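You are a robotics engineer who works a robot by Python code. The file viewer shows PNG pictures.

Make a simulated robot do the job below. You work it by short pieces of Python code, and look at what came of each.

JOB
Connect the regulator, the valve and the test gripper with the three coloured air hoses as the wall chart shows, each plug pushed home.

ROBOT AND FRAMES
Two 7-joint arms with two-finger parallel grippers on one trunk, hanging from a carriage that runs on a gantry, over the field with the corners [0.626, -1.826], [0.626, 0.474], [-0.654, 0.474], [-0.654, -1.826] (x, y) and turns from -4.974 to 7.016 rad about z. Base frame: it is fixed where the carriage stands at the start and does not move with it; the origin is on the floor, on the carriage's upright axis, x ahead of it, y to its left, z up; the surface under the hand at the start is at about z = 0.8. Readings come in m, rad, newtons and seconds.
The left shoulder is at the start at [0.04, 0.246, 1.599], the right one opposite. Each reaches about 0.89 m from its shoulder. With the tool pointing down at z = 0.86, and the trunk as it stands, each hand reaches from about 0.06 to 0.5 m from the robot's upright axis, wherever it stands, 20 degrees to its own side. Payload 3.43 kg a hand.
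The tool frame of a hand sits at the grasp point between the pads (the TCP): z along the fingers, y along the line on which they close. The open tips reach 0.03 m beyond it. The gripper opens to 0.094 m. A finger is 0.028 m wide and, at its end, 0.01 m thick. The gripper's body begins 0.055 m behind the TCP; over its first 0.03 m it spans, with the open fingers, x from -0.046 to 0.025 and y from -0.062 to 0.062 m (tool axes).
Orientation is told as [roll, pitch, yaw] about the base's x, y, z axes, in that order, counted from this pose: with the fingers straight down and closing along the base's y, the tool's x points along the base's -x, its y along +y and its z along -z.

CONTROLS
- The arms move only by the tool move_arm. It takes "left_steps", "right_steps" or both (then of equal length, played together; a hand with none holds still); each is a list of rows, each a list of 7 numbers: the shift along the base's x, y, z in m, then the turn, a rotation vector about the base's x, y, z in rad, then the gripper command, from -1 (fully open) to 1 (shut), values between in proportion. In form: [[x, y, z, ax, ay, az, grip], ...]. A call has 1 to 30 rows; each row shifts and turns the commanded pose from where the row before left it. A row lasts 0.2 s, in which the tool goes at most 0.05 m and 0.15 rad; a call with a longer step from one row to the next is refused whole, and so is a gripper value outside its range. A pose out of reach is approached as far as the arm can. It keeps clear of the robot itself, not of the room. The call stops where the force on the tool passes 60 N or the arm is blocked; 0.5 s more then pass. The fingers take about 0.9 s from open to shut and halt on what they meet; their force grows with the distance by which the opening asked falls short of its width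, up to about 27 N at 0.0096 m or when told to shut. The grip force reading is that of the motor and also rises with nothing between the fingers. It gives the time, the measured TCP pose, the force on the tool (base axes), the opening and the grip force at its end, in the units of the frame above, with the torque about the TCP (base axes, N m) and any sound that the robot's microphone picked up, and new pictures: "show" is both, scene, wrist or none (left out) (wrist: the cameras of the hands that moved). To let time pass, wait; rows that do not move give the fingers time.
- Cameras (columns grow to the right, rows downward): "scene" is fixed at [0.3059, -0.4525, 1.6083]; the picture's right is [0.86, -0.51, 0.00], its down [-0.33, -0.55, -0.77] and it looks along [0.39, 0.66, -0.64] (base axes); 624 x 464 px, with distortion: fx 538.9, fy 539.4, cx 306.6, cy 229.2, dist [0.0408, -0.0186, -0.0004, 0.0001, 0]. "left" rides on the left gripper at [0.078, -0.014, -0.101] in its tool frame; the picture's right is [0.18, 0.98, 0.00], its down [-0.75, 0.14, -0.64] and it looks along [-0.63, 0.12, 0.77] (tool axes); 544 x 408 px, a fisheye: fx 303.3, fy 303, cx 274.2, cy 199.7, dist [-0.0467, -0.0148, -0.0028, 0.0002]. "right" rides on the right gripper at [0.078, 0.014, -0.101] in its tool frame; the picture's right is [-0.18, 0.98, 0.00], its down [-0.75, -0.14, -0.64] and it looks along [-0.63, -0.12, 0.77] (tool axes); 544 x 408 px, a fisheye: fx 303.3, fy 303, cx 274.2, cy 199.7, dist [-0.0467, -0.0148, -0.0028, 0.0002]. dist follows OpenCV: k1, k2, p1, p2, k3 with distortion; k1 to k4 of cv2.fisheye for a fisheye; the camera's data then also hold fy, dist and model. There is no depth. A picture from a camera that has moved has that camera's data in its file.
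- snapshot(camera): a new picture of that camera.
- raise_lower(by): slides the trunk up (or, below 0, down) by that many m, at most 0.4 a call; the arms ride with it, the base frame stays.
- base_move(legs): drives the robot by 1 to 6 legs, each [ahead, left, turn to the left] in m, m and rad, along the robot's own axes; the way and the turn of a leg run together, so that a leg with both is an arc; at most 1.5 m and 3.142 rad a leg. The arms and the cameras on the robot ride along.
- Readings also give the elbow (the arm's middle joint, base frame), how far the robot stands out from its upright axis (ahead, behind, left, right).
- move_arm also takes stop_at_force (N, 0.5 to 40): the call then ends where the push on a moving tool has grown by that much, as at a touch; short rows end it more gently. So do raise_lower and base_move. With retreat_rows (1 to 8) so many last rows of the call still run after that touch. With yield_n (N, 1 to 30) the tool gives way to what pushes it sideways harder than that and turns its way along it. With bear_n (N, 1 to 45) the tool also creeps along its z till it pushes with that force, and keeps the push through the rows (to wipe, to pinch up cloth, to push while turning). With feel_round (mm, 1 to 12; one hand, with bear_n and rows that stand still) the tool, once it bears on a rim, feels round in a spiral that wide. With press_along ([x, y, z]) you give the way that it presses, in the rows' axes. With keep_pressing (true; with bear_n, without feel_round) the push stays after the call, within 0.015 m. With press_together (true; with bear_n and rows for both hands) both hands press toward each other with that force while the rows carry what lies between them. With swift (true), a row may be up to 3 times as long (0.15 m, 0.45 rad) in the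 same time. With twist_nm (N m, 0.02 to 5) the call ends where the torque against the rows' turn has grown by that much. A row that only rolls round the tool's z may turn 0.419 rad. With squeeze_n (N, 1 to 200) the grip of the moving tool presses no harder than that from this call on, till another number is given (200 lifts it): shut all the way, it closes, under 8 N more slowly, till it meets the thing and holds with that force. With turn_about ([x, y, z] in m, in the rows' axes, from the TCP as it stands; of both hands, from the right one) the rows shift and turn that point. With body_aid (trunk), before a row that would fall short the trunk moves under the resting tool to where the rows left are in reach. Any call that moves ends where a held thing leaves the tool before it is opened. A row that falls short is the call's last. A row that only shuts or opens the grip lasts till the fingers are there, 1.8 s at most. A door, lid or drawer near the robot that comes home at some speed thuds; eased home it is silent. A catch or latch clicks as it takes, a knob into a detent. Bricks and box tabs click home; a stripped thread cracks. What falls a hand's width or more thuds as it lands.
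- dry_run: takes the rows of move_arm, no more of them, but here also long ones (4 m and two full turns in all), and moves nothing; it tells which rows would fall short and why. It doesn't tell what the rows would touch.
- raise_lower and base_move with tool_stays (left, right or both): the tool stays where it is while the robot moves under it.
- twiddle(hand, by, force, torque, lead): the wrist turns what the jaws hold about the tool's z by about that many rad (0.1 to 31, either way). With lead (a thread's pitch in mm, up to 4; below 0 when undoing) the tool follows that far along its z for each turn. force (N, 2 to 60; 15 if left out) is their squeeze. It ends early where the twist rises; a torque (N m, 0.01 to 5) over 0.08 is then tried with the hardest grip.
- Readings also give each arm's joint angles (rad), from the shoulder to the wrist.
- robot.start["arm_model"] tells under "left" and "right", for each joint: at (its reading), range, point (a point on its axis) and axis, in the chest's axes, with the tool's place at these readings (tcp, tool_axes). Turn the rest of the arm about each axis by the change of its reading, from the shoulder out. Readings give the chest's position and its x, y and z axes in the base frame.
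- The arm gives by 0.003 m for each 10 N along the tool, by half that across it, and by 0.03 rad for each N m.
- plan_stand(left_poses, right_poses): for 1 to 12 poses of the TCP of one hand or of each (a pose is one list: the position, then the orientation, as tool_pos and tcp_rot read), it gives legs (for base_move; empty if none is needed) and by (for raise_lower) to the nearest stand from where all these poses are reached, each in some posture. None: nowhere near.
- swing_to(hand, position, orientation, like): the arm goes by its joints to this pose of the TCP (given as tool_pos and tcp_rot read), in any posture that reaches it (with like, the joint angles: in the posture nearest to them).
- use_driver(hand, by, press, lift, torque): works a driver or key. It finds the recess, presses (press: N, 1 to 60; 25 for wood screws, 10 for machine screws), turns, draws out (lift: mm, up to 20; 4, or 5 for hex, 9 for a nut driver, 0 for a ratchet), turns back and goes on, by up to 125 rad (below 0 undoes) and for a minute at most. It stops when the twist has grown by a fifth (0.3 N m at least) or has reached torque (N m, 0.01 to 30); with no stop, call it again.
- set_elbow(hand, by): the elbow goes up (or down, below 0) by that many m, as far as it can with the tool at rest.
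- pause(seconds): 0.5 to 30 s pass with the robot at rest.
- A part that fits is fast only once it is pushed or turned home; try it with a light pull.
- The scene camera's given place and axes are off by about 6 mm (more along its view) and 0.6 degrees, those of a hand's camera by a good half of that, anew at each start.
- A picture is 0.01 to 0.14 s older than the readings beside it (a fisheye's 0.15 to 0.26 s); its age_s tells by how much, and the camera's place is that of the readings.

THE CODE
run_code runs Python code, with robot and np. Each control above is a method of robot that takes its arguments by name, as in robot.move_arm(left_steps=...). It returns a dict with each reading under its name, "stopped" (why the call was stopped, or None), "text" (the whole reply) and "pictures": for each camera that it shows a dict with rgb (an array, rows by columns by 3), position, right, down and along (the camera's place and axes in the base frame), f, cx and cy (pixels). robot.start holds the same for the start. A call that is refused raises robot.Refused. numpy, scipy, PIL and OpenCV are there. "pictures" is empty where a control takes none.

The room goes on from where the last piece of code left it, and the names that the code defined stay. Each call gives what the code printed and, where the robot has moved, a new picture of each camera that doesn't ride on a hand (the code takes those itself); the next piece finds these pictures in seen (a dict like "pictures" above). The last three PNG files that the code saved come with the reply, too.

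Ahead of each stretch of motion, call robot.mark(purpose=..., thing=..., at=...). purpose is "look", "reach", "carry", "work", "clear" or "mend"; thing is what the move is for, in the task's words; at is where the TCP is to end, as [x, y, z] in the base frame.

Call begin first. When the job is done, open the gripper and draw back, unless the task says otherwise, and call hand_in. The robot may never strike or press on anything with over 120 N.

Request:
begin()

```text
The code runs in /workdir/runs/start0.
t: 0.0
left_tool_pos: [0.3987, 0.3871, 1.0968]
left_tcp_rot: [0.001, 0.0, 0.0]
left_force: [-0.3, -0.1, -0.1]
left_torque: [0.01, 0.0, 0.04]
left_width: 0.0941
left_grasp_force: 0.2
left_joint angles: [-0.021, -0.005, 0.368, 1.751, 0.017, -1.73, -0.384]
left_elbow: [0.0632, 0.2558, 1.2606]
right_tool_pos: [0.3894, 0.0401, 1.1447]
right_tcp_rot: [0.001, 0.0, 0.0]
right_force: [-1.0, 0.0, 0.3]
right_torque: [0.02, 0.03, 0.04]
right_width: 0.0939
right_grasp_force: 0.0
right_joint angles: [0.148, -0.12, -0.677, 1.639, 0.0, -1.829, 0.686]
right_elbow: [0.113, -0.1869, 1.2718]
trunk travel left (down, up): [-0.752, 0.029]
robot x, y, heading: [0.0014, 0.0032, 0.004]
stands out: [0.449, 0.094, 0.449, 0.31]
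chest position: [0.0001, -0.0003, 1.5993]
chest axes: [[1.0, 0.0, 0.0], [0.0, 1.0, 0.0], [0.0, 0.0, 1.0]]
at 0 s; pictures: scene
```

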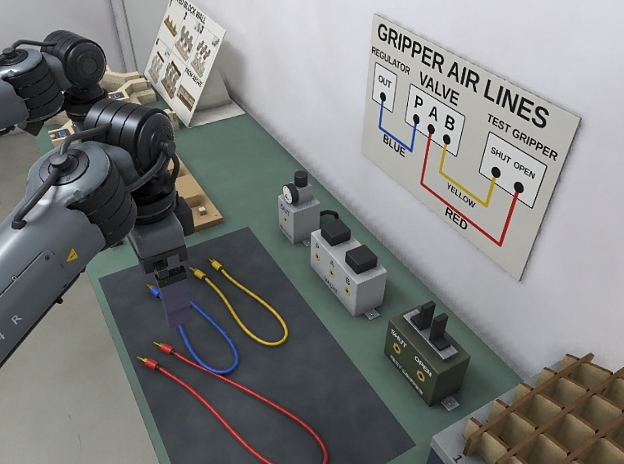

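```python
import numpy as np, cv2
from PIL import Image
print(robot.start.keys())
print(robot.start['text'])
for k,v in robot.start['pictures'].items():
    print(k,{a:b for a,b in v.items() if a!='rgb'})
S0=robot.start['pictures']['scene']
def save(p,name,scale=1,box=None):
    im=p['rgb'] if isinstance(p,dict) else p
    if box: im=im[box[1]:box[3],box[0]:box[2]]
    im=cv2.resize(im,None,fx=scale,fy=scale,interpolation=cv2.INTER_CUBIC)
    Image.fromarray(im).save(name)
save(S0,'s.png',2.5)
r=robot.snapshot(camera='left'); L0=r['pictures']['left']; print(r['text'])
r=robot.snapshot(camera='right'); R0=r['pictures']['right']; print(r['text'])
print({a:b for a,b in R0.items() if a!='rgb'})
save(L0,'l.png',2); save(R0,'r.png',2)
print(robot.start['arm_model'])
```

```text
dict_keys(['stopped', 'text', 't', 'left_tool_pos', 'left_tcp_rot', 'left_force', 'left_torque', 'left_width', 'left_grasp_force', 'left_joint angles', 'left_elbow', 'right_tool_pos', 'right_tcp_rot', 'right_force', 'right_torque', 'right_width', 'right_grasp_force', 'right_joint angles', 'right_elbow', 'trunk travel left (down, up)', 'robot x, y, heading', 'stands out', 'chest position', 'chest axes', 'pictures', 'arm_model'])
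t: 0.0
left_tool_pos: [0.3987, 0.3871, 1.0968]
left_tcp_rot: [0.001, 0.0, 0.0]
left_force: [-0.3, -0.1, -0.1]
left_torque: [0.01, 0.0, 0.04]
left_width: 0.0941
left_grasp_force: 0.2
left_joint angles: [-0.021, -0.005, 0.368, 1.751, 0.017, -1.73, -0.384]
left_elbow: [0.0632, 0.2558, 1.2606]
right_tool_pos: [0.3894, 0.0401, 1.1447]
right_tcp_rot: [0.001, 0.0, 0.0]
right_force: [-1.0, 0.0, 0.3]
right_torque: [0.02, 0.03, 0.04]
right_width: 0.0939
right_grasp_force: 0.0
right_joint angles: [0.148, -0.12, -0.677, 1.639, 0.0, -1.829, 0.686]
right_elbow: [0.113, -0.1869, 1.2718]
trunk travel left (down, up): [-0.752, 0.029]
robot x, y, heading: [0.0014, 0.0032, 0.004]
stands out: [0.449, 0.094, 0.449, 0.31]
chest position: [0.0001, -0.0003, 1.5993]
chest axes: [[1.0, 0.0, 0.0], [0.0, 1.0, 0.0], [0.0, 0.0, 1.0]]
scene {'position': array([ 0.3059, -0.4525,  1.6083]), 'right': array([ 0.8582, -0.5133,  0.    ]), 'down': array([-0.3302, -0.552 , -0.7657]), 'along': array([ 0.393 ,  0.6571, -0.6432]), 'f': 538.9, 'cx': 306.6, 'cy': 229.2, 'fy': 539.4, 'dist': array([ 0.0408, -0.0186, -0.0004,  0.0001,  0.    ]), 'model': 'radial', 'age_s': 0.102}
right {'position': array([0.3128, 0.0534, 1.2445]), 'right': array([1.838e-01, 9.829e-01, 1.000e-04]), 'down': array([ 0.7533, -0.1409,  0.6424]), 'along': array([ 0.6314, -0.118 , -0.7664]), 'f': 303.3, 'cx': 274.2, 'cy': 199.7, 'fy': 303.0, 'dist': array([-0.0467, -0.0148, -0.0028,  0.0002]), 'model': 'fisheye', 'age_s': 0.205}
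left {'position': array([0.321 , 0.3729, 1.1972]), 'right': array([-0.1837,  0.983 , -0.0011]), 'down': array([0.7529, 0.1415, 0.6427]), 'along': array([ 0.6319,  0.1173, -0.7661]), 'f': 303.3, 'cx': 274.2, 'cy': 199.7, 'fy': 303.0, 'dist': array([-0.0467, -0.0148, -0.0028,  0.0002]), 'model': 'fisheye', 'age_s': 0.177}
taken
taken
{'position': array([0.3128, 0.0534, 1.2445]), 'right': array([1.838e-01, 9.829e-01, 1.000e-04]), 'down': array([ 0.7533, -0.1409,  0.6424]), 'along': array([ 0.6314, -0.118 , -0.7664]), 'f': 303.3, 'cx': 274.2, 'cy': 199.7, 'fy': 303.0, 'dist': array([-0.0467, -0.0148, -0.0028,  0.0002]), 'model': 'fisheye', 'age_s': 0.205}
{'left': {'at': [-0.02147, -0.00541, 0.36792, 1.75126, 0.01676, -1.72927, -0.3845], 'range': [[-1.15192, 2.96706], [-0.40143, 2.56563], [-2.56563, 2.56563], [0.03491, 2.51327], [-1.46608, 1.46608], [-2.00713, 2.00713], [-3.00197, 3.00197]], 'point': [[0.04, 0.1732, 0.0], [0.04, 0.2462, 0.0], [0.0378, 0.2456, -0.1016], [0.0619, 0.2556, -0.3394], [0.3273, 0.3579, -0.3256], [0.3989, 0.3868, -0.3133], [0.3989, 0.3868, -0.3683]], 'axis': [[0.0, -1.0, 0.0], [0.9998, 0.0, -0.0215], [0.0215, 0.0054, 0.9998], [0.3597, -0.9331, -0.0027], [-0.1463, -0.0592, 0.9875], [0.3751, -0.927, 0.0], [0.0, 0.0, 1.0]], 'slides': [False, False, False, False, False, False, False], 'tcp': [0.3989, 0.3868, -0.5033], 'tool_axes': [[-1.0, 0.0, 0.0], [0.0, 1.0, 0.0], [0.0, 0.0, -1.0]]}, 'right': {'at': [0.14835, -0.12025, -0.67684, 1.63817, 0.00035, -1.82893, 0.68522], 'range': [[-1.15192, 2.96706], [-0.40143, 2.56563], [-2.56563, 2.56563], [0.03491, 2.51327], [-1.46608, 1.46608], [-2.00713, 2.00713], [-3.00197, 3.00197]], 'point': [[0.04, -0.1732, 0.0], [0.04, -0.2462, 0.0], [0.0549, -0.234, -0.0998], [0.1135, -0.1861, -0.3267], [0.3315, -0.0077, -0.2847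], [0.39, 0.0401, -0.2648], [0.39, 0.0401, -0.3198]], 'axis': [[0.0, -1.0, 0.0], [-0.989, 0.0, -0.1478], [0.1468, 0.12, -0.9819], [0.6333, -0.7739, 0.0001], [0.1976, 0.1615, -0.9669], [0.633, -0.7742, 0.0], [0.0, -0.0001, -1.0]], 'slides': [False, False, False, False, False, False, False], 'tcp': [0.39, 0.0401, -0.4548], 'tool_axes': [[-1.0, -0.0001, 0.0], [-0.0001, 1.0, -0.0001], [0.0, -0.0001, -1.0]]}}
at 0 s; pictures: s.png, l.png, r.png
```

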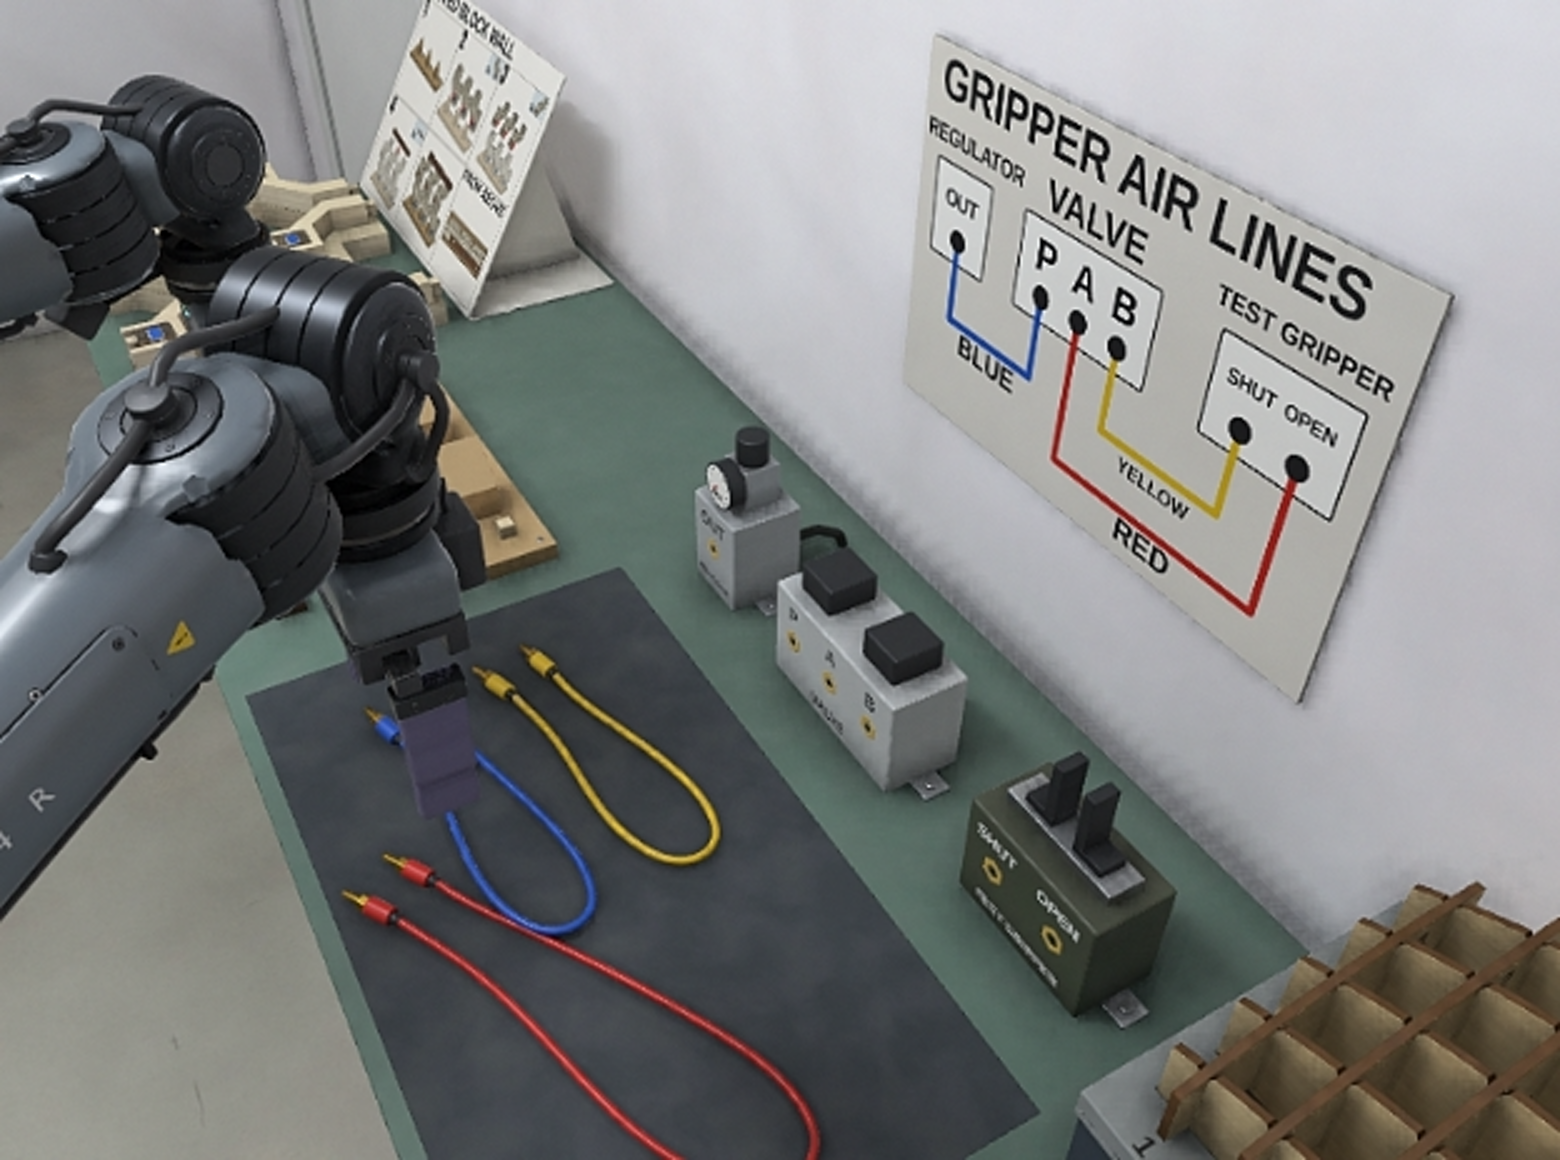

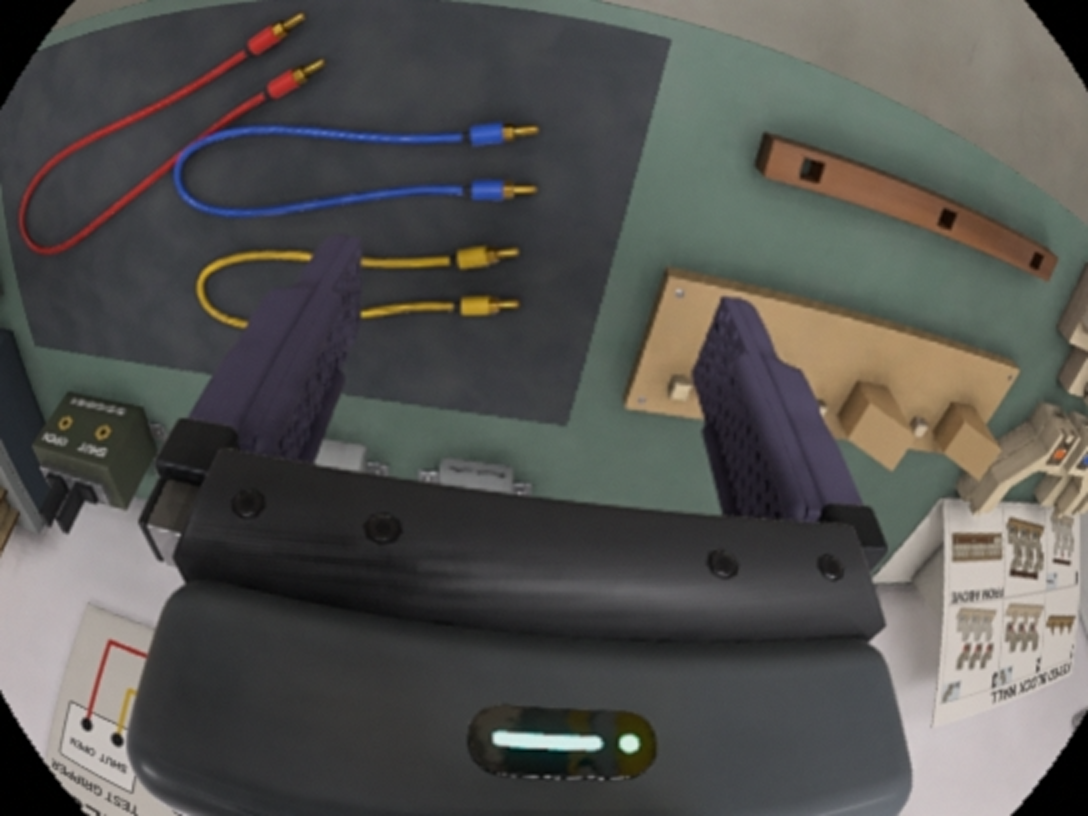

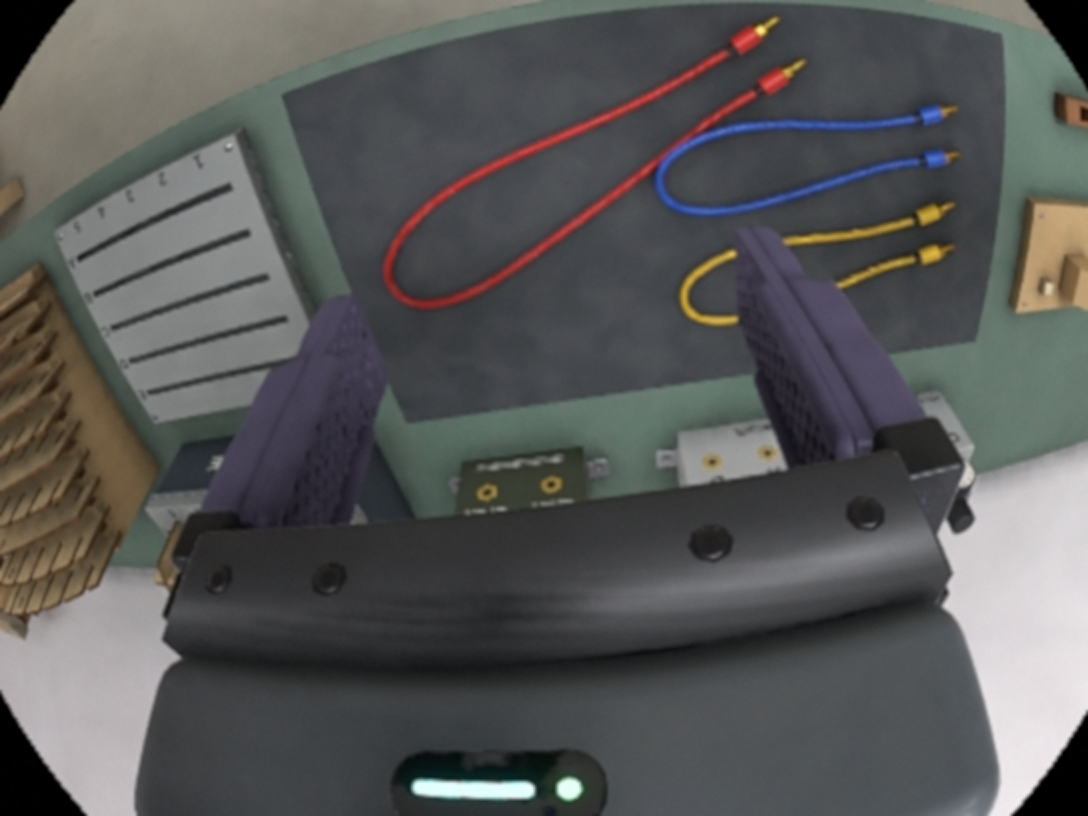

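```python
def ray(p,u,v):
    K=np.array([[p['f'],0,p['cx']],[0,p['fy'],p['cy']],[0,0,1.]])
    pt=np.array([[[u,v]]],float)
    if p['model']=='fisheye': n=cv2.fisheye.undistortPoints(pt,K,np.array(p['dist'],float).reshape(4,1))[0,0]
    else: n=cv2.undistortPoints(pt,K,np.array(p['dist'],float))[0,0]
    d=n[0]*np.array(p['right'])+n[1]*np.array(p['down'])+np.array(p['along'])
    return np.array(p['position'],float),d/np.linalg.norm(d)
def proj(p,X):
    K=np.array([[p['f'],0,p['cx']],[0,p['fy'],p['cy']],[0,0,1.]])
    X=np.atleast_2d(np.array(X,float))-np.array(p['position'])
    C=np.stack([X@np.array(p['right']),X@np.array(p['down']),X@np.array(p['along'])],1)
    if p['model']=='fisheye': o=cv2.fisheye.projectPoints(C.reshape(-1,1,3),np.zeros(3),np.zeros(3),K,np.array(p['dist'],float).reshape(4,1))[0]
    else: o=cv2.projectPoints(C,np.zeros(3),np.zeros(3),K,np.array(p['dist'],float))[0]
    o=o.reshape(-1,2)
    return o[0] if len(o)==1 else o
def onz(p,u,v,z):
    o,d=ray(p,u,v); return o+d*(z-o[2])/d[2]
def onx(p,u,v,x):
    o,d=ray(p,u,v); return o+d*(x-o[0])/d[0]
def tri(obs):
    A=np.zeros((3,3));b=np.zeros(3);R=[]
    for p,u,v in obs:
        o,d=ray(p,u,v);M=np.eye(3)-np.outer(d,d);A+=M;b+=M@o;R.append((o,M))
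    X=np.linalg.solve(A,b)
    return X,[round(float(np.linalg.norm(M@(X-o))),4) for o,M in R]
def zoom(p,name,box,s=6,marks=(),grid=10):
    im=p['rgb'] if isinstance(p,dict) else p
    x0,y0,x1,y1=box
    c=cv2.resize(im[y0:y1,x0:x1],None,fx=s,fy=s,interpolation=cv2.INTER_CUBIC).copy()
    f=lambda u,v:(int(round((u-x0+.5)*s-.5)),int(round((v-y0+.5)*s-.5)))
    for u in range((x0//grid+1)*grid,x1,grid):
        a=f(u,y0)[0]; cv2.line(c,(a,0),(a,8),(255,255,0),1); cv2.putText(c,str(u),(a-12,20),0,.38,(255,255,0),1)
    for v in range((y0//grid+1)*grid,y1,grid):
        a=f(x0,v)[1]; cv2.line(c,(0,a),(8,a),(255,255,0),1); cv2.putText(c,str(v),(10,a+4),0,.38,(255,255,0),1)
    for m in marks:
        cv2.drawMarker(c,f(m[0],m[1]),(0,255,0),cv2.MARKER_CROSS,9,1)
    Image.fromarray(c).save(name)
np.set_printoptions(precision=4,suppress=True)
zoom(S0,'a.png',(265,160,485,420),5)
zoom(S0,'b.png',(125,245,245,385),8)
zoom(L0,'c.png',(110,0,290,170),7)
```

```text
at 0 s; pictures: a.png, b.png, c.png
```

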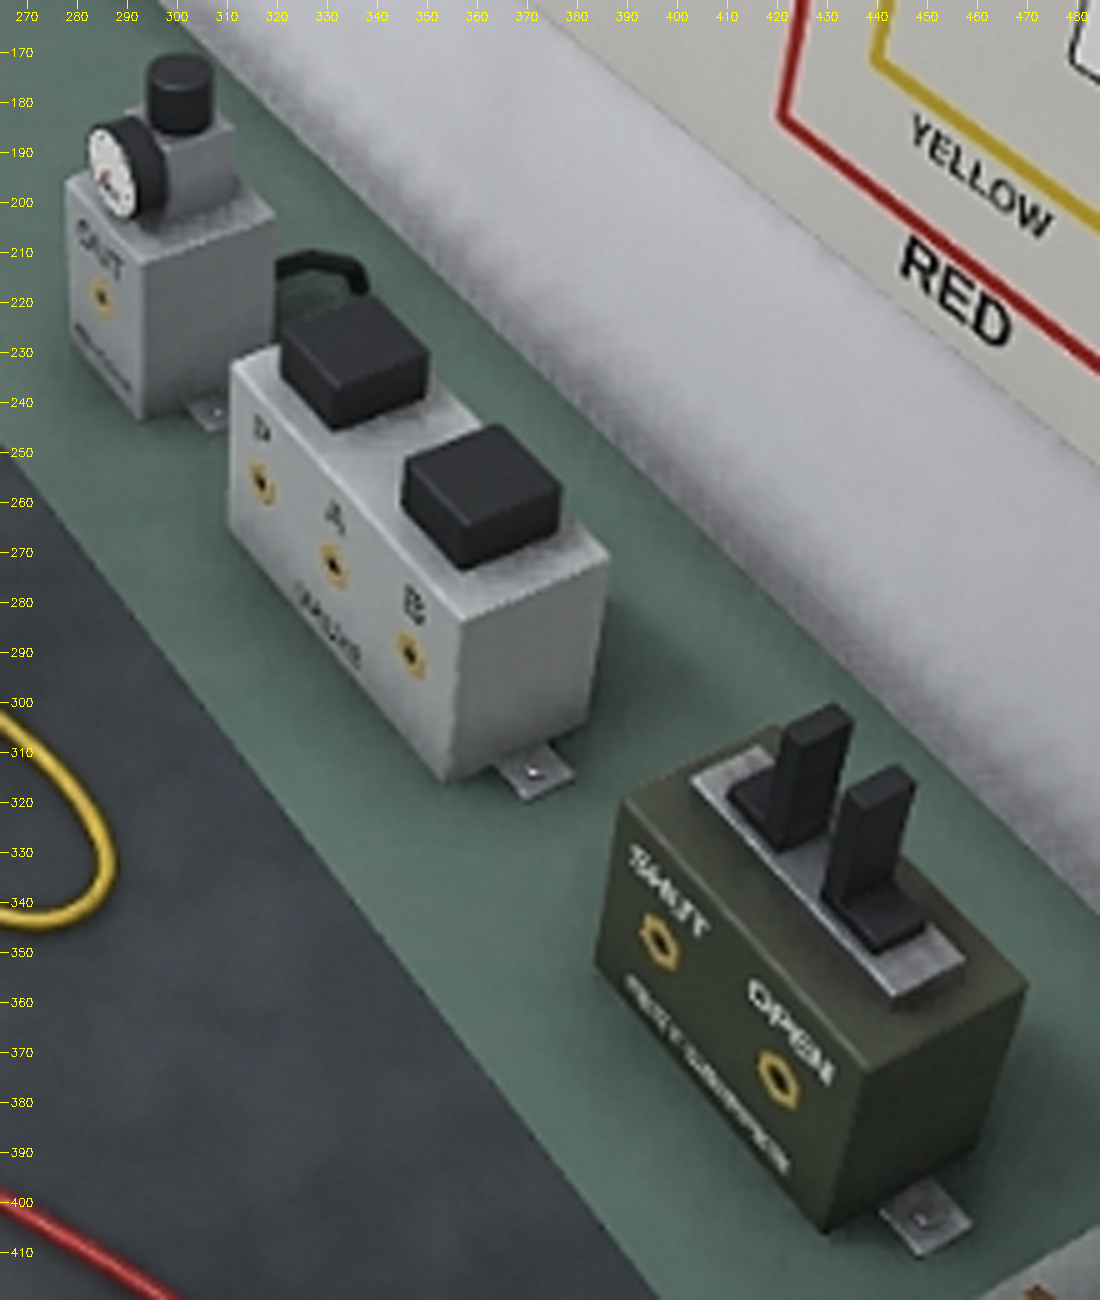

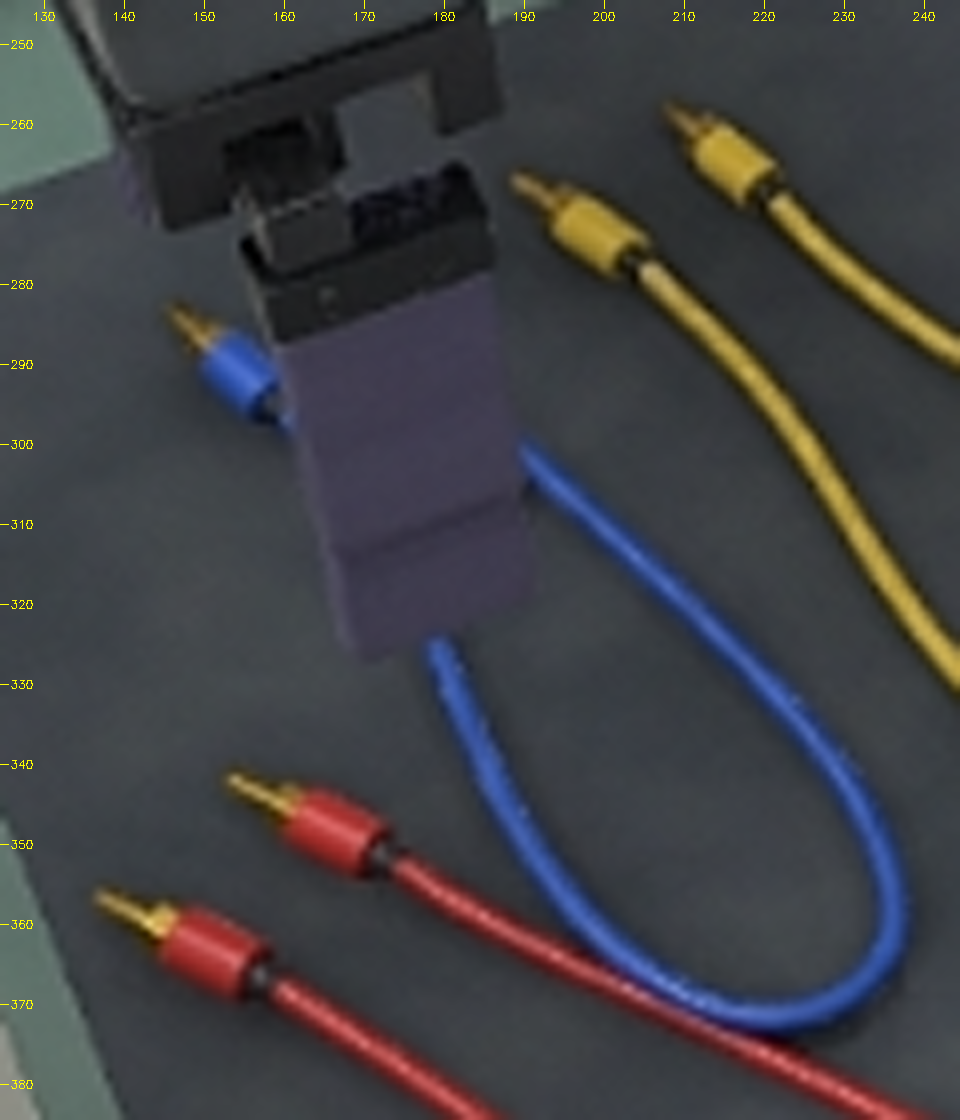

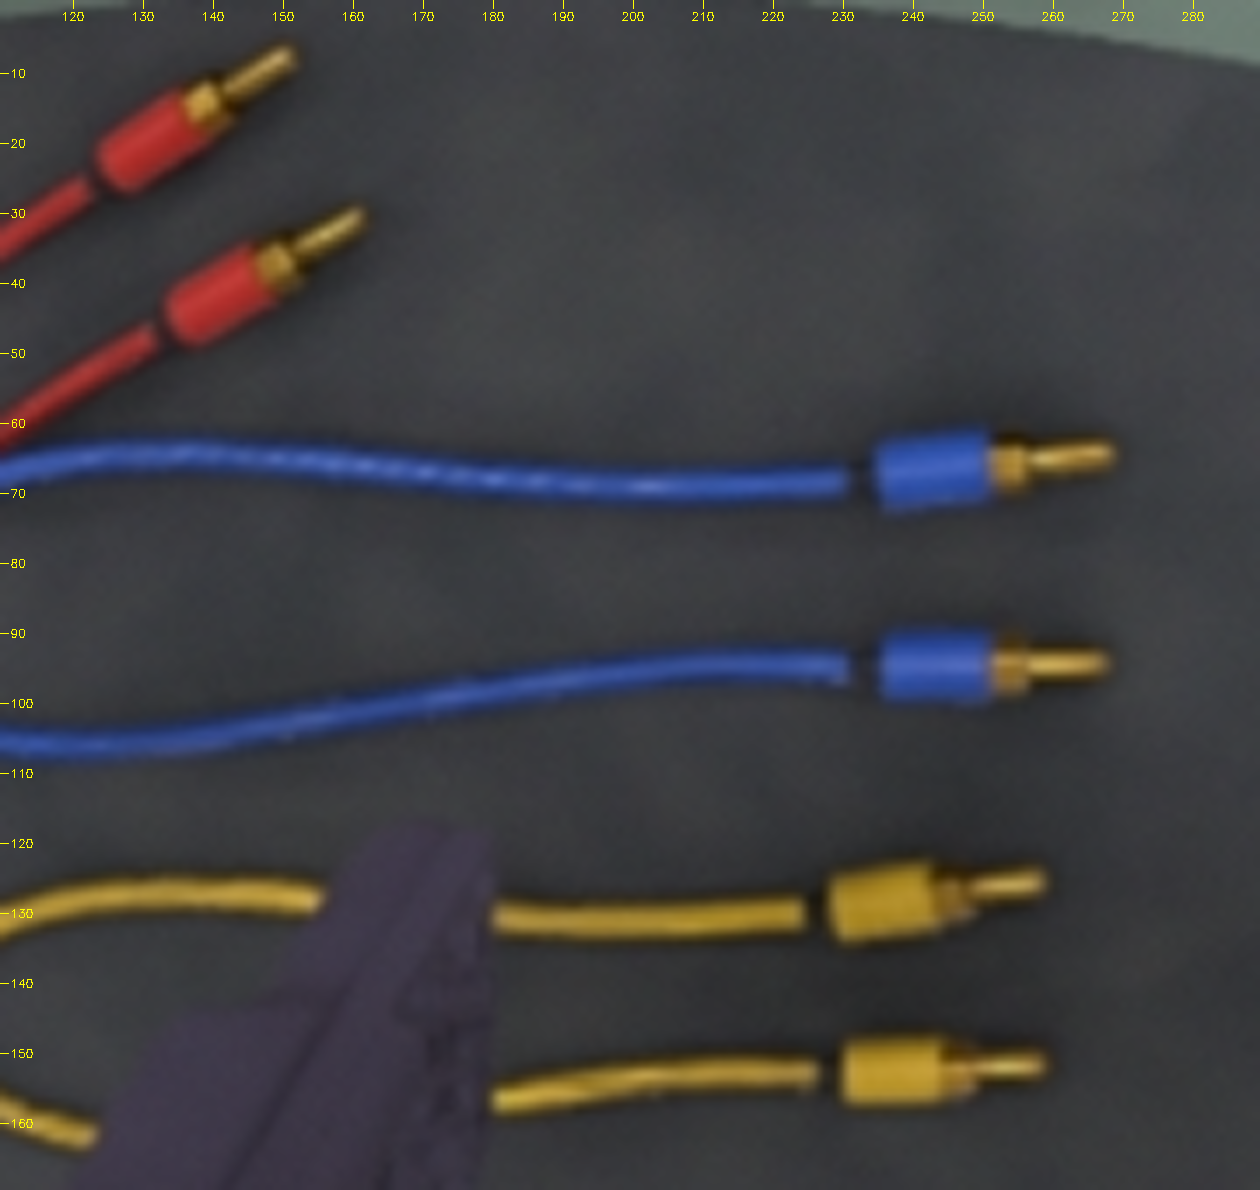

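```python
zoom(R0,'a.png',(350,0,500,145),8)
zoom(R0,'b.png',(215,185,495,265),5)
zoom(L0,'c.png',(5,170,285,270),5)
```

```text
at 0 s; pictures: a.png, b.png, c.png
```

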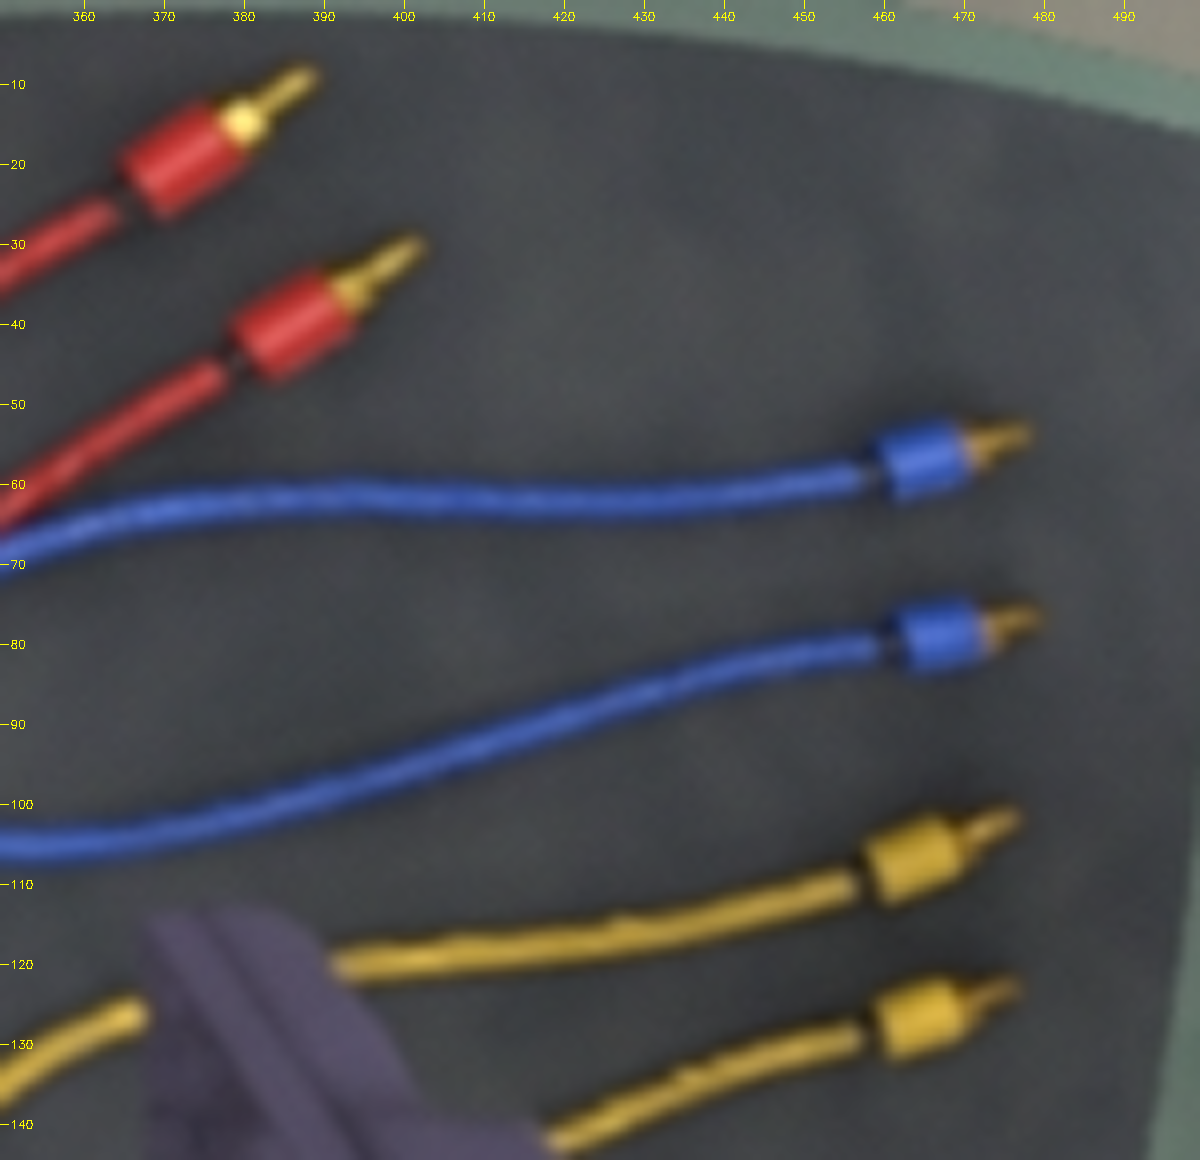

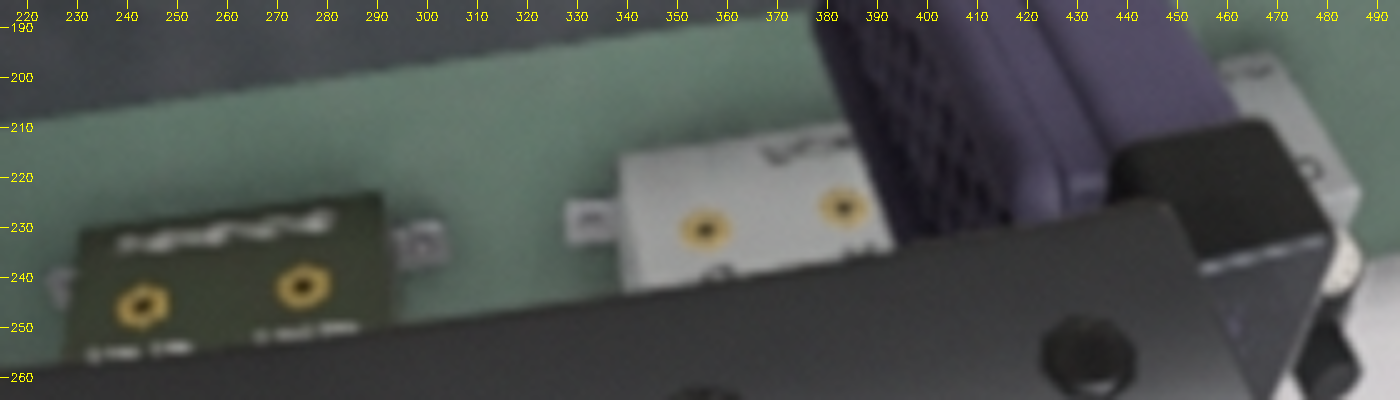

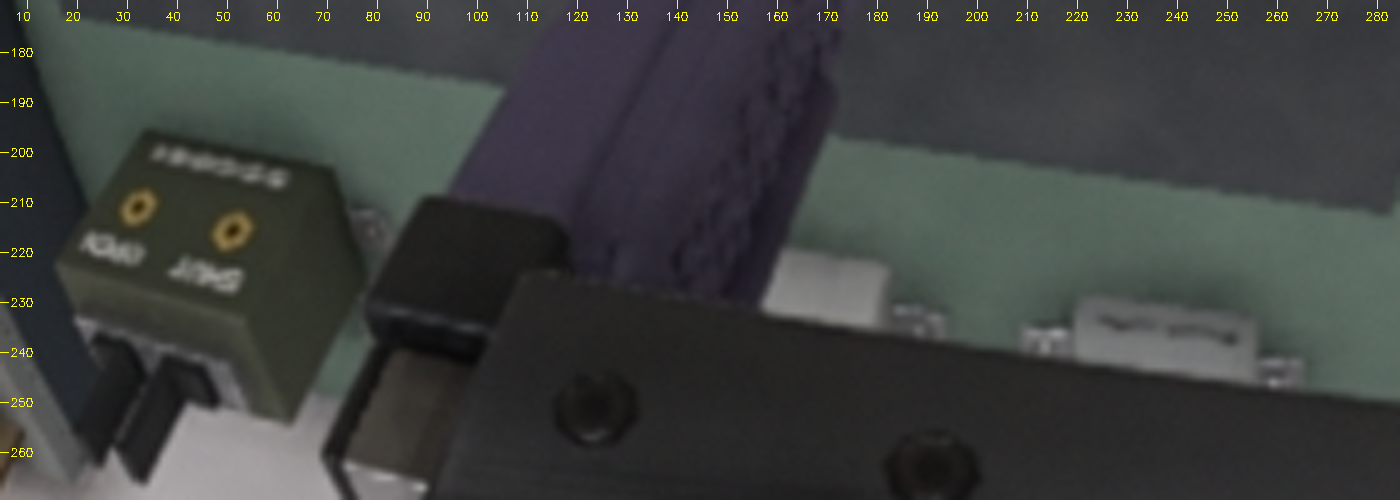

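```python
pts={
'r1_tip':[(S0,136.3,356.4),(L0,151.5,7.3),(R0,389,8.5)],
'r1_body':[(S0,151.3,363.8),(L0,131.4,19.6),(R0,372.6,19.4)],
'r1_neck':[(S0,157,366.8),(L0,123.3,25.2),(R0,365,25)],
'r2_tip':[(S0,153,341.7),(L0,161.6,30),(R0,402.3,29.8)],
'r2_body':[(S0,166.6,348.5),(L0,141,41.6),(R0,386.2,40.2)],
'r2_neck':[(S0,172.6,351.4),(L0,133,46.8),(R0,378.8,45.2)],
'b1_tip':[(S0,146,283),(L0,268.6,64.3),(R0,478.3,53.6)],
'b1_body':[(S0,154.6,291.2),(L0,243,66.8),(R0,465,57)],
'b1_neck':[(L0,232.8,68),(R0,458.5,58.6)],
'b2_tip':[(L0,268,94.2),(R0,479.6,76.2)],
'b2_body':[(L0,243.2,94.8),(R0,467,79)],
'b2_neck':[(L0,233,94.9),(R0,460.5,80)],
'y1_tip':[(S0,188.5,266.6),(L0,259,125.4),(R0,477,101.4)],
'y1_body':[(S0,199.3,273.8),(L0,235.8,128.3),(R0,464,106.9)],
'y1_neck':[(S0,204,277.2),(L0,226.3,129.8),(R0,457.5,109.7)],
'y2_tip':[(S0,207.6,257.8),(L0,259,151.6),(R0,476.7,122.8)],
'y2_body':[(S0,216.4,264.8),(L0,237.2,152.5),(R0,464.7,126.8)],
'y2_neck':[(S0,220.6,268.5),(L0,228.2,152.8),(R0,458.3,128.7)],
'OPEN':[(S0,420.3,375.4),(L0,32.3,210.8),(R0,243.1,245.7)],
'SHUT':[(S0,396.6,347.8),(L0,51,215.5),(R0,275.2,241.7)],
'B':[(S0,346.5,290.2),(R0,355.8,230.5)],
'A':[(S0,331.2,272.4),(R0,383.4,226)],
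'g_bl':[(S0,383.6,352),(L0,70.5,203.2),(R0,291,223)],
'g_br':[(S0,429.6,406),(L0,33.5,195.3),(R0,230.5,230.6)],
'v_br':[(S0,354,316),(R0,338.4,215.6)],
'v_bl':[(S0,310.5,264.5),(L0,182.5,222)],
'reg_br':[(S0,293,243.4),(L0,220,229)],
'reg_bl':[(S0,278.5,227.5),(L0,255.5,232.5),(R0,470,195.5)],
'g_tl':[(S0,389.2,319.3),(L0,53.5,233.5)],
'g_tr':[(S0,438,373),(L0,16,222.5)],
}
P={}
for k,o in pts.items():
    P[k],e=tri(o); print(k,P[k],e, (tri(o[1:])[0] if len(o)==3 else ''))
```

```text
r1_tip [0.3502 0.2162 0.8083] [0.0009, 0.0012, 0.0018] [0.3503 0.2158 0.8061]
r1_body [0.3678 0.1875 0.8082] [0.0007, 0.0008, 0.0014] [0.3677 0.1872 0.8072]
r1_neck [0.3753 0.1751 0.809 ] [0.001, 0.0011, 0.0013] [0.376  0.1745 0.8067]
r2_tip [0.3852 0.2344 0.8068] [0.0015, 0.0002, 0.0013] [0.3846 0.2343 0.8061]
r2_body [0.4018 0.2055 0.8083] [0.001, 0.0002, 0.0012] [0.4014 0.2053 0.8077]
r2_neck [0.4092 0.1931 0.8086] [0.0008, 0.0005, 0.0012] [0.4093 0.1928 0.807 ]
b1_tip [0.4194 0.3837 0.8106] [0.0033, 0.0014, 0.002] [0.4175 0.3833 0.8114]
b1_body [0.4275 0.3516 0.8115] [0.0026, 0.0009, 0.0017] [0.426  0.3514 0.8122]
b1_neck [0.4302 0.3383 0.8101] [0.0004, 0.0004] 
b2_tip [0.4612 0.3902 0.8085] [0.0001, 0.0001] 
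b2_body [0.4664 0.3574 0.8118] [0.0001, 0.0001] 
b2_neck [0.4692 0.3437 0.8102] [0.0001, 0.0001] 
y1_tip [0.5125 0.3869 0.8086] [0.0028, 0.0021, 0.0015] [0.5098 0.3859 0.8113]
y1_body [0.5233 0.3551 0.8087] [0.0035, 0.0027, 0.0021] [0.5195 0.3541 0.8125]
y1_neck [0.5285 0.3415 0.8076] [0.0031, 0.0027, 0.0015] [0.5254 0.3407 0.8105]
y2_tip [0.5586 0.3943 0.8057] [0.0031, 0.003, 0.0016] [0.5549 0.393  0.809 ]
y2_body [0.5648 0.3623 0.8079] [0.0037, 0.0033, 0.0023] [0.5601 0.361  0.8124]
y2_neck [0.5686 0.3486 0.8064] [0.0035, 0.0033, 0.0019] [0.5645 0.3476 0.81  ]
OPEN [ 0.7448 -0.0908  0.843 ] [0.0026, 0.0018, 0.004] [ 0.7478 -0.0918  0.842 ]
SHUT [ 0.7449 -0.0263  0.8432] [0.0016, 0.0019, 0.0035] [ 0.7455 -0.026   0.8436]
B [0.7468 0.1326 0.8439] [0.0019, 0.0019] 
A [0.7485 0.1902 0.8425] [0.0017, 0.0017] 
g_bl [0.7455 0.0054 0.7958] [0.0021, 0.0022, 0.0042] [0.7434 0.0073 0.7991]
g_br [ 0.7461 -0.1228  0.7945] [0.0023, 0.0017, 0.0038] [ 0.7487 -0.1238  0.7934]
v_br [0.7494 0.1058 0.793 ] [0.0017, 0.0017] 
v_bl [0.7471 0.2713 0.7924] [0.003, 0.003] 
reg_br [0.7466 0.3468 0.7965] [0.003, 0.003] 
reg_bl [0.7449 0.4172 0.7981] [0.0037, 0.0062, 0.007] [0.7325 0.4135 0.8093]
g_tl [0.7474 0.0052 0.8832] [0.0001, 0.0001] 
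g_tr [ 0.7463 -0.1217  0.8841] [0.0008, 0.0008]
at 0 s; pictures: none, as the robot has not moved
```

```python
from scipy.spatial.transform import Rotation as Rot
for k,(u,v) in {'OUT':(285,219),'P':(316.8,256),'A':(331.2,272.4),'B':(346.5,290.2),'SHUT':(396.6,347.8),'OPEN':(420.3,375.4)}.items():
    print(k,onx(S0,u,v,0.7465), onz(S0,u,v,0.843))
print('gauge ctr',[onx(S0,287,194,x) for x in (0.742,0.75)], 'y=.381', )
def ony(p,u,v,y):
    o,d=ray(p,u,v); return o+d*(y-o[1])/d[1]
for n,(u,v) in {'gauge c':(286.8,194),'gauge top':(285,184),'knob top':(300.6,174),'reg top fr':(293.8,212)}.items(): print(n,ony(S0,u,v,0.383 if n!='reg top fr' else 0.3468))
print('valve top fr',ony(S0,357.5,283.5,0.1058),'back',ony(S0,386.3,270.5,0.1058))
print('coil top near corner',[ony(S0,358,265,y) for y in (0.12,0.13)],'coil bottom',onz(S0,358,273.6,0.884))
print('jaw bottom',onz(S0,421,329.5,0.89),'jaw top',[ony(S0,423.5,309,y) for y in (-0.04,-0.05)])
print('wall foot',onz(S0,400,262,0.797),onz(S0,300,163,0.797))
# hose paths from the right camera (2x picture coordinates)
paths={'red':[(728,52),(680,82),(600,120),(520,155),(450,192),(405,235),(388,275),(400,297),(430,305),(480,288),(540,247),(610,198),(680,146),(755,92)],
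'blue':[(915,119),(850,126),(780,123),(720,132),(675,155),(660,182),(675,205),(710,212),(770,200),(850,175),(918,161)],
'yellow':[(912,221),(850,234),(790,240),(735,254),(697,272),(684,297),(697,318),(735,320),(790,305),(840,284),(880,267),(915,259)]}
for k,pp in paths.items():
    X=np.array([onz(R0,u/2-.25,v/2-.25,0.805) for u,v in pp]); print(k,'len',np.linalg.norm(np.diff(X,axis=0),axis=1).sum()); print(X[:,:2].round(3).tolist())
print('mat',[onz(R0,u/2,v/2,0.802) for u,v in [(284,96),(405,422),(978,340),(1000,36)]])
def tm(p,c,T):
    return proj(p,np.array(c)+np.array(T))
c=robot.start['right_tool_pos']
mk=[tm(S0,c,t) for t in [(0,0,0),(0.014,-0.047,-0.03),(-0.014,-0.047,-0.03),(0.046,-0.062,0.055),(-0.025,-0.062,0.055),(0.046,-0.062,0.085),(0.046,0,0.12),(0.06,0,0.12),(0.06,0,0.15),(-0.078,0.014,0.101),(0,0,0.19)]]
zoom(S0,'a.png',(70,90,220,340),5,mk)
```

```text
OUT [0.7465 0.3785 0.849 ] [0.75   0.3851 0.843 ]
P [0.7465 0.2428 0.8442] [0.7472 0.244  0.843 ]
A [0.7465 0.1876 0.8432] [0.7466 0.1878 0.843 ]
B [0.7465 0.1327 0.8413] [0.7455 0.1314 0.843 ]
SHUT [ 0.7465 -0.0242  0.8373] [ 0.7432 -0.0274  0.843 ]
OPEN [ 0.7465 -0.0882  0.8349] [ 0.7419 -0.0921  0.843 ]
gauge ctr [array([0.742 , 0.3572, 0.9334]), array([0.75  , 0.3721, 0.921 ])] y=.381
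gauge c [0.7554 0.383  0.9121]
gauge top [0.7517 0.383  0.94  ]
knob top [0.7905 0.383  0.9521]
reg top fr [0.7517 0.3468 0.8882]
valve top fr [0.7508 0.1058 0.8813] back [0.8181 0.1058 0.8815]
coil top near corner [array([0.7596, 0.12  , 0.9131]), array([0.7675, 0.13  , 0.901 ])] coil bottom [0.765  0.1247 0.884 ]
jaw bottom [ 0.7756 -0.0444  0.89  ] jaw top [array([ 0.7764, -0.04  ,  0.9369]), array([ 0.765 , -0.05  ,  0.9532])]
wall foot [0.9193 0.1765 0.797 ] [0.9306 0.6273 0.797 ]
red len 0.7041335800086651
[[0.377, 0.173], [0.398, 0.134], [0.42, 0.071], [0.438, 0.008], [0.456, -0.051], [0.484, -0.096], [0.516, -0.122], [0.539, -0.118], [0.552, -0.095], [0.545, -0.048], [0.517, 0.008], [0.485, 0.069], [0.449, 0.128], [0.41, 0.191]]
blue len 0.49732335178195985
[[0.433, 0.339], [0.44, 0.272], [0.436, 0.21], [0.441, 0.16], [0.456, 0.123], [0.477, 0.109], [0.498, 0.119], [0.507, 0.147], [0.502, 0.198], [0.484, 0.272], [0.472, 0.343]]
yellow len 0.4893919828464409
[[0.53, 0.341], [0.54, 0.274], [0.54, 0.216], [0.548, 0.166], [0.561, 0.132], [0.584, 0.12], [0.607, 0.13], [0.614, 0.165], [0.606, 0.217], [0.589, 0.267], [0.576, 0.309], [0.57, 0.349]]
mat [array([ 0.3408, -0.1584,  0.802 ]), array([ 0.68  , -0.1619,  0.802 ]), array([0.6804, 0.4631, 0.802 ]), array([0.3398, 0.4528, 0.802 ])]
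at 0 s; pictures: a.png
```

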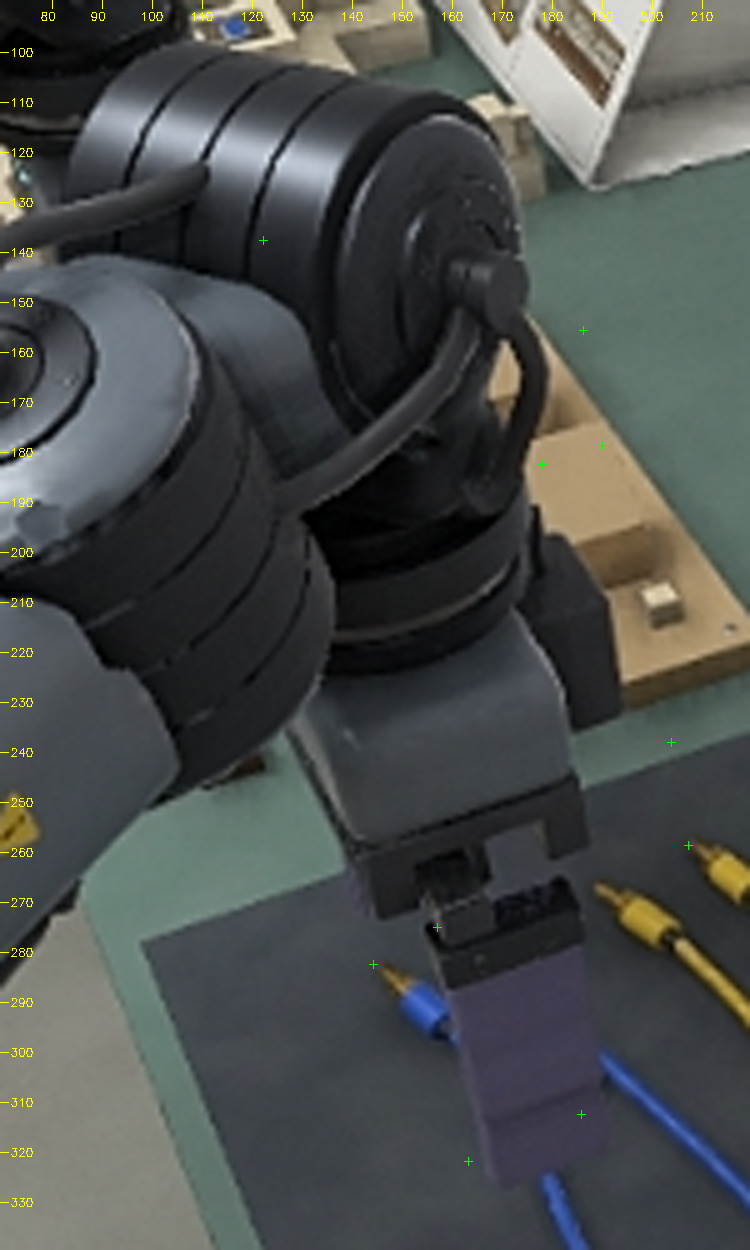

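```python
from scipy.optimize import least_squares
R00=np.diag([-1.,1,-1])
def Rof(rpy): return Rot.from_euler('xyz',rpy).as_matrix()@R00
def rpy_of(R): return Rot.from_matrix(R@R00).as_euler('xyz')
AM=robot.start['arm_model']
def fk(h,q):
    m=AM[h]; R=np.eye(3); t=np.zeros(3); pts=[]
    for i in range(7):
        p=np.array(m['point'][i]); a=np.array(m['axis'][i]); a=a/np.linalg.norm(a)
        pts.append(R@p+t)
        Ri=Rot.from_rotvec(a*(q[i]-m['at'][i])).as_matrix()
        t=t+R@(p-Ri@p); R=R@Ri
    return R@np.array(m['tcp'])+t, R@np.array(m['tool_axes']).T, pts
def ik(h,pos,rpy,stand,q0=None):
    m=AM[h]; q0=np.array(m['at']) if q0 is None else q0
    Rc=Rot.from_euler('z',stand[3]).as_matrix(); p=Rc.T@(np.array(pos)-np.array(stand[:3])); Rt=Rc.T@Rof(rpy)
    lo,hi=np.array(m['range']).T
    def f(q):
        x,R,_=fk(h,q); return np.r_[(x-p)*100,Rot.from_matrix(R@Rt.T).as_rotvec()*30,0.05*(q-q0)*np.array([1,1,1,1,3,1,.2])]
    s=least_squares(f,np.clip(q0,lo+1e-3,hi-1e-3),bounds=(lo,hi))
    return s.x,np.abs(s.fun[:6]).max(),np.minimum(s.x-lo,hi-s.x).min(),Rc@fk(h,s.x)[2][3]+np.array(stand[:3])
th=np.radians(15)
poses={'y2':([.563,.353,.834],[0,-th,1.75]),'y1':([.522,.346,.834],[0,-th,1.9]),'b1':([.428,.343,.834],[0,-th,1.82]),'r1':([.372,.18,.834],[0,-th,2.12]),'r2':([.406,.198,.834],[0,-th,2.1]),
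'OUT':([.718,.382,.868],[0,-.35,0]),'P':([.718,.245,.868],[0,-th,0]),'B':([.718,.133,.868],[0,-th,0]),'OPEN':([.718,-.091,.868],[0,-th,0])}
for stand in ([0.19,-0.06,1.45,-0.2],):
    for k,(p,r) in poses.items():
        q,e,mg,el=ik('left',p,r,stand); print(k,q.round(2),round(e,3),round(mg,2),el.round(2))
    q,e,mg,el=ik('right',[.58,-.29,1.06],[0,-.8,1.2],stand); print('park',q.round(2),round(e,3),round(mg,2),el.round(2))
print(robot.plan_stand(left_poses=[list(p)+list(r) for p,r in poses.values()])['text'])
print('dark box corner',[onz(S0,432,437,z) for z in (0.88,0.92,0.96)], 'foot',onz(R0,415/2,518/2,0.797),onz(R0,180/2,445/2,0.797))
print('partition',[onx(S0,592,354,x) for x in (0.8,0.85,0.9)])
```

```text
y2 [-0.29  0.18  0.31  1.57  0.03 -1.38  1.66] 0.0 0.58 [0.23 0.26 1.12]
y1 [-0.38  0.15  0.32  1.66  0.03 -1.4   1.81] 0.0 0.55 [0.2  0.25 1.13]
b1 [-0.63  0.05  0.35  1.83  0.04 -1.29  1.72] 0.0 0.45 [0.11 0.24 1.16]
r1 [-0.67  0.36 -0.28  1.93  0.02 -1.43  2.73] 0.0 0.27 [0.13 0.32 1.18]
r2 [-0.63  0.29 -0.17  1.9   0.02 -1.45  2.58] 0.0 0.43 [0.13 0.3  1.17]
OUT [ 0.25 -0.06  0.96  1.33 -0.02 -1.18 -0.75] 0.0 0.34 [0.38 0.16 1.12]
P [ 0.05 -0.05  0.45  1.46  0.01 -1.23 -0.27] 0.0 0.35 [0.32 0.16 1.11]
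B [ 0.01  0.03  0.06  1.48  0.03 -1.23  0.11] 0.0 0.43 [0.31 0.18 1.11]
OPEN [ 0.3   0.01 -0.56  1.17  0.05 -1.23  0.71] 0.0 0.41 [0.4  0.13 1.13]
park [ 1.24  1.05 -1.82  1.93 -0.46  0.14  0.93] 0.0 0.59 [ 0.3  -0.62  1.38]
legs: [[0.15, -0.15, 0.0]]
by: -0.4
dark box corner [array([ 0.6676, -0.1978,  0.88  ]), array([ 0.6477, -0.2118,  0.92  ]), array([ 0.6279, -0.2258,  0.96  ])] foot [ 0.8347 -0.2069  0.797 ] [ 0.6702 -0.4727  0.797 ]
partition [array([ 0.8   , -0.2837,  1.0809]), array([ 0.85  , -0.2666,  1.0275]), array([ 0.9   , -0.2496,  0.9742])]
at 0 s; pictures: scene
```

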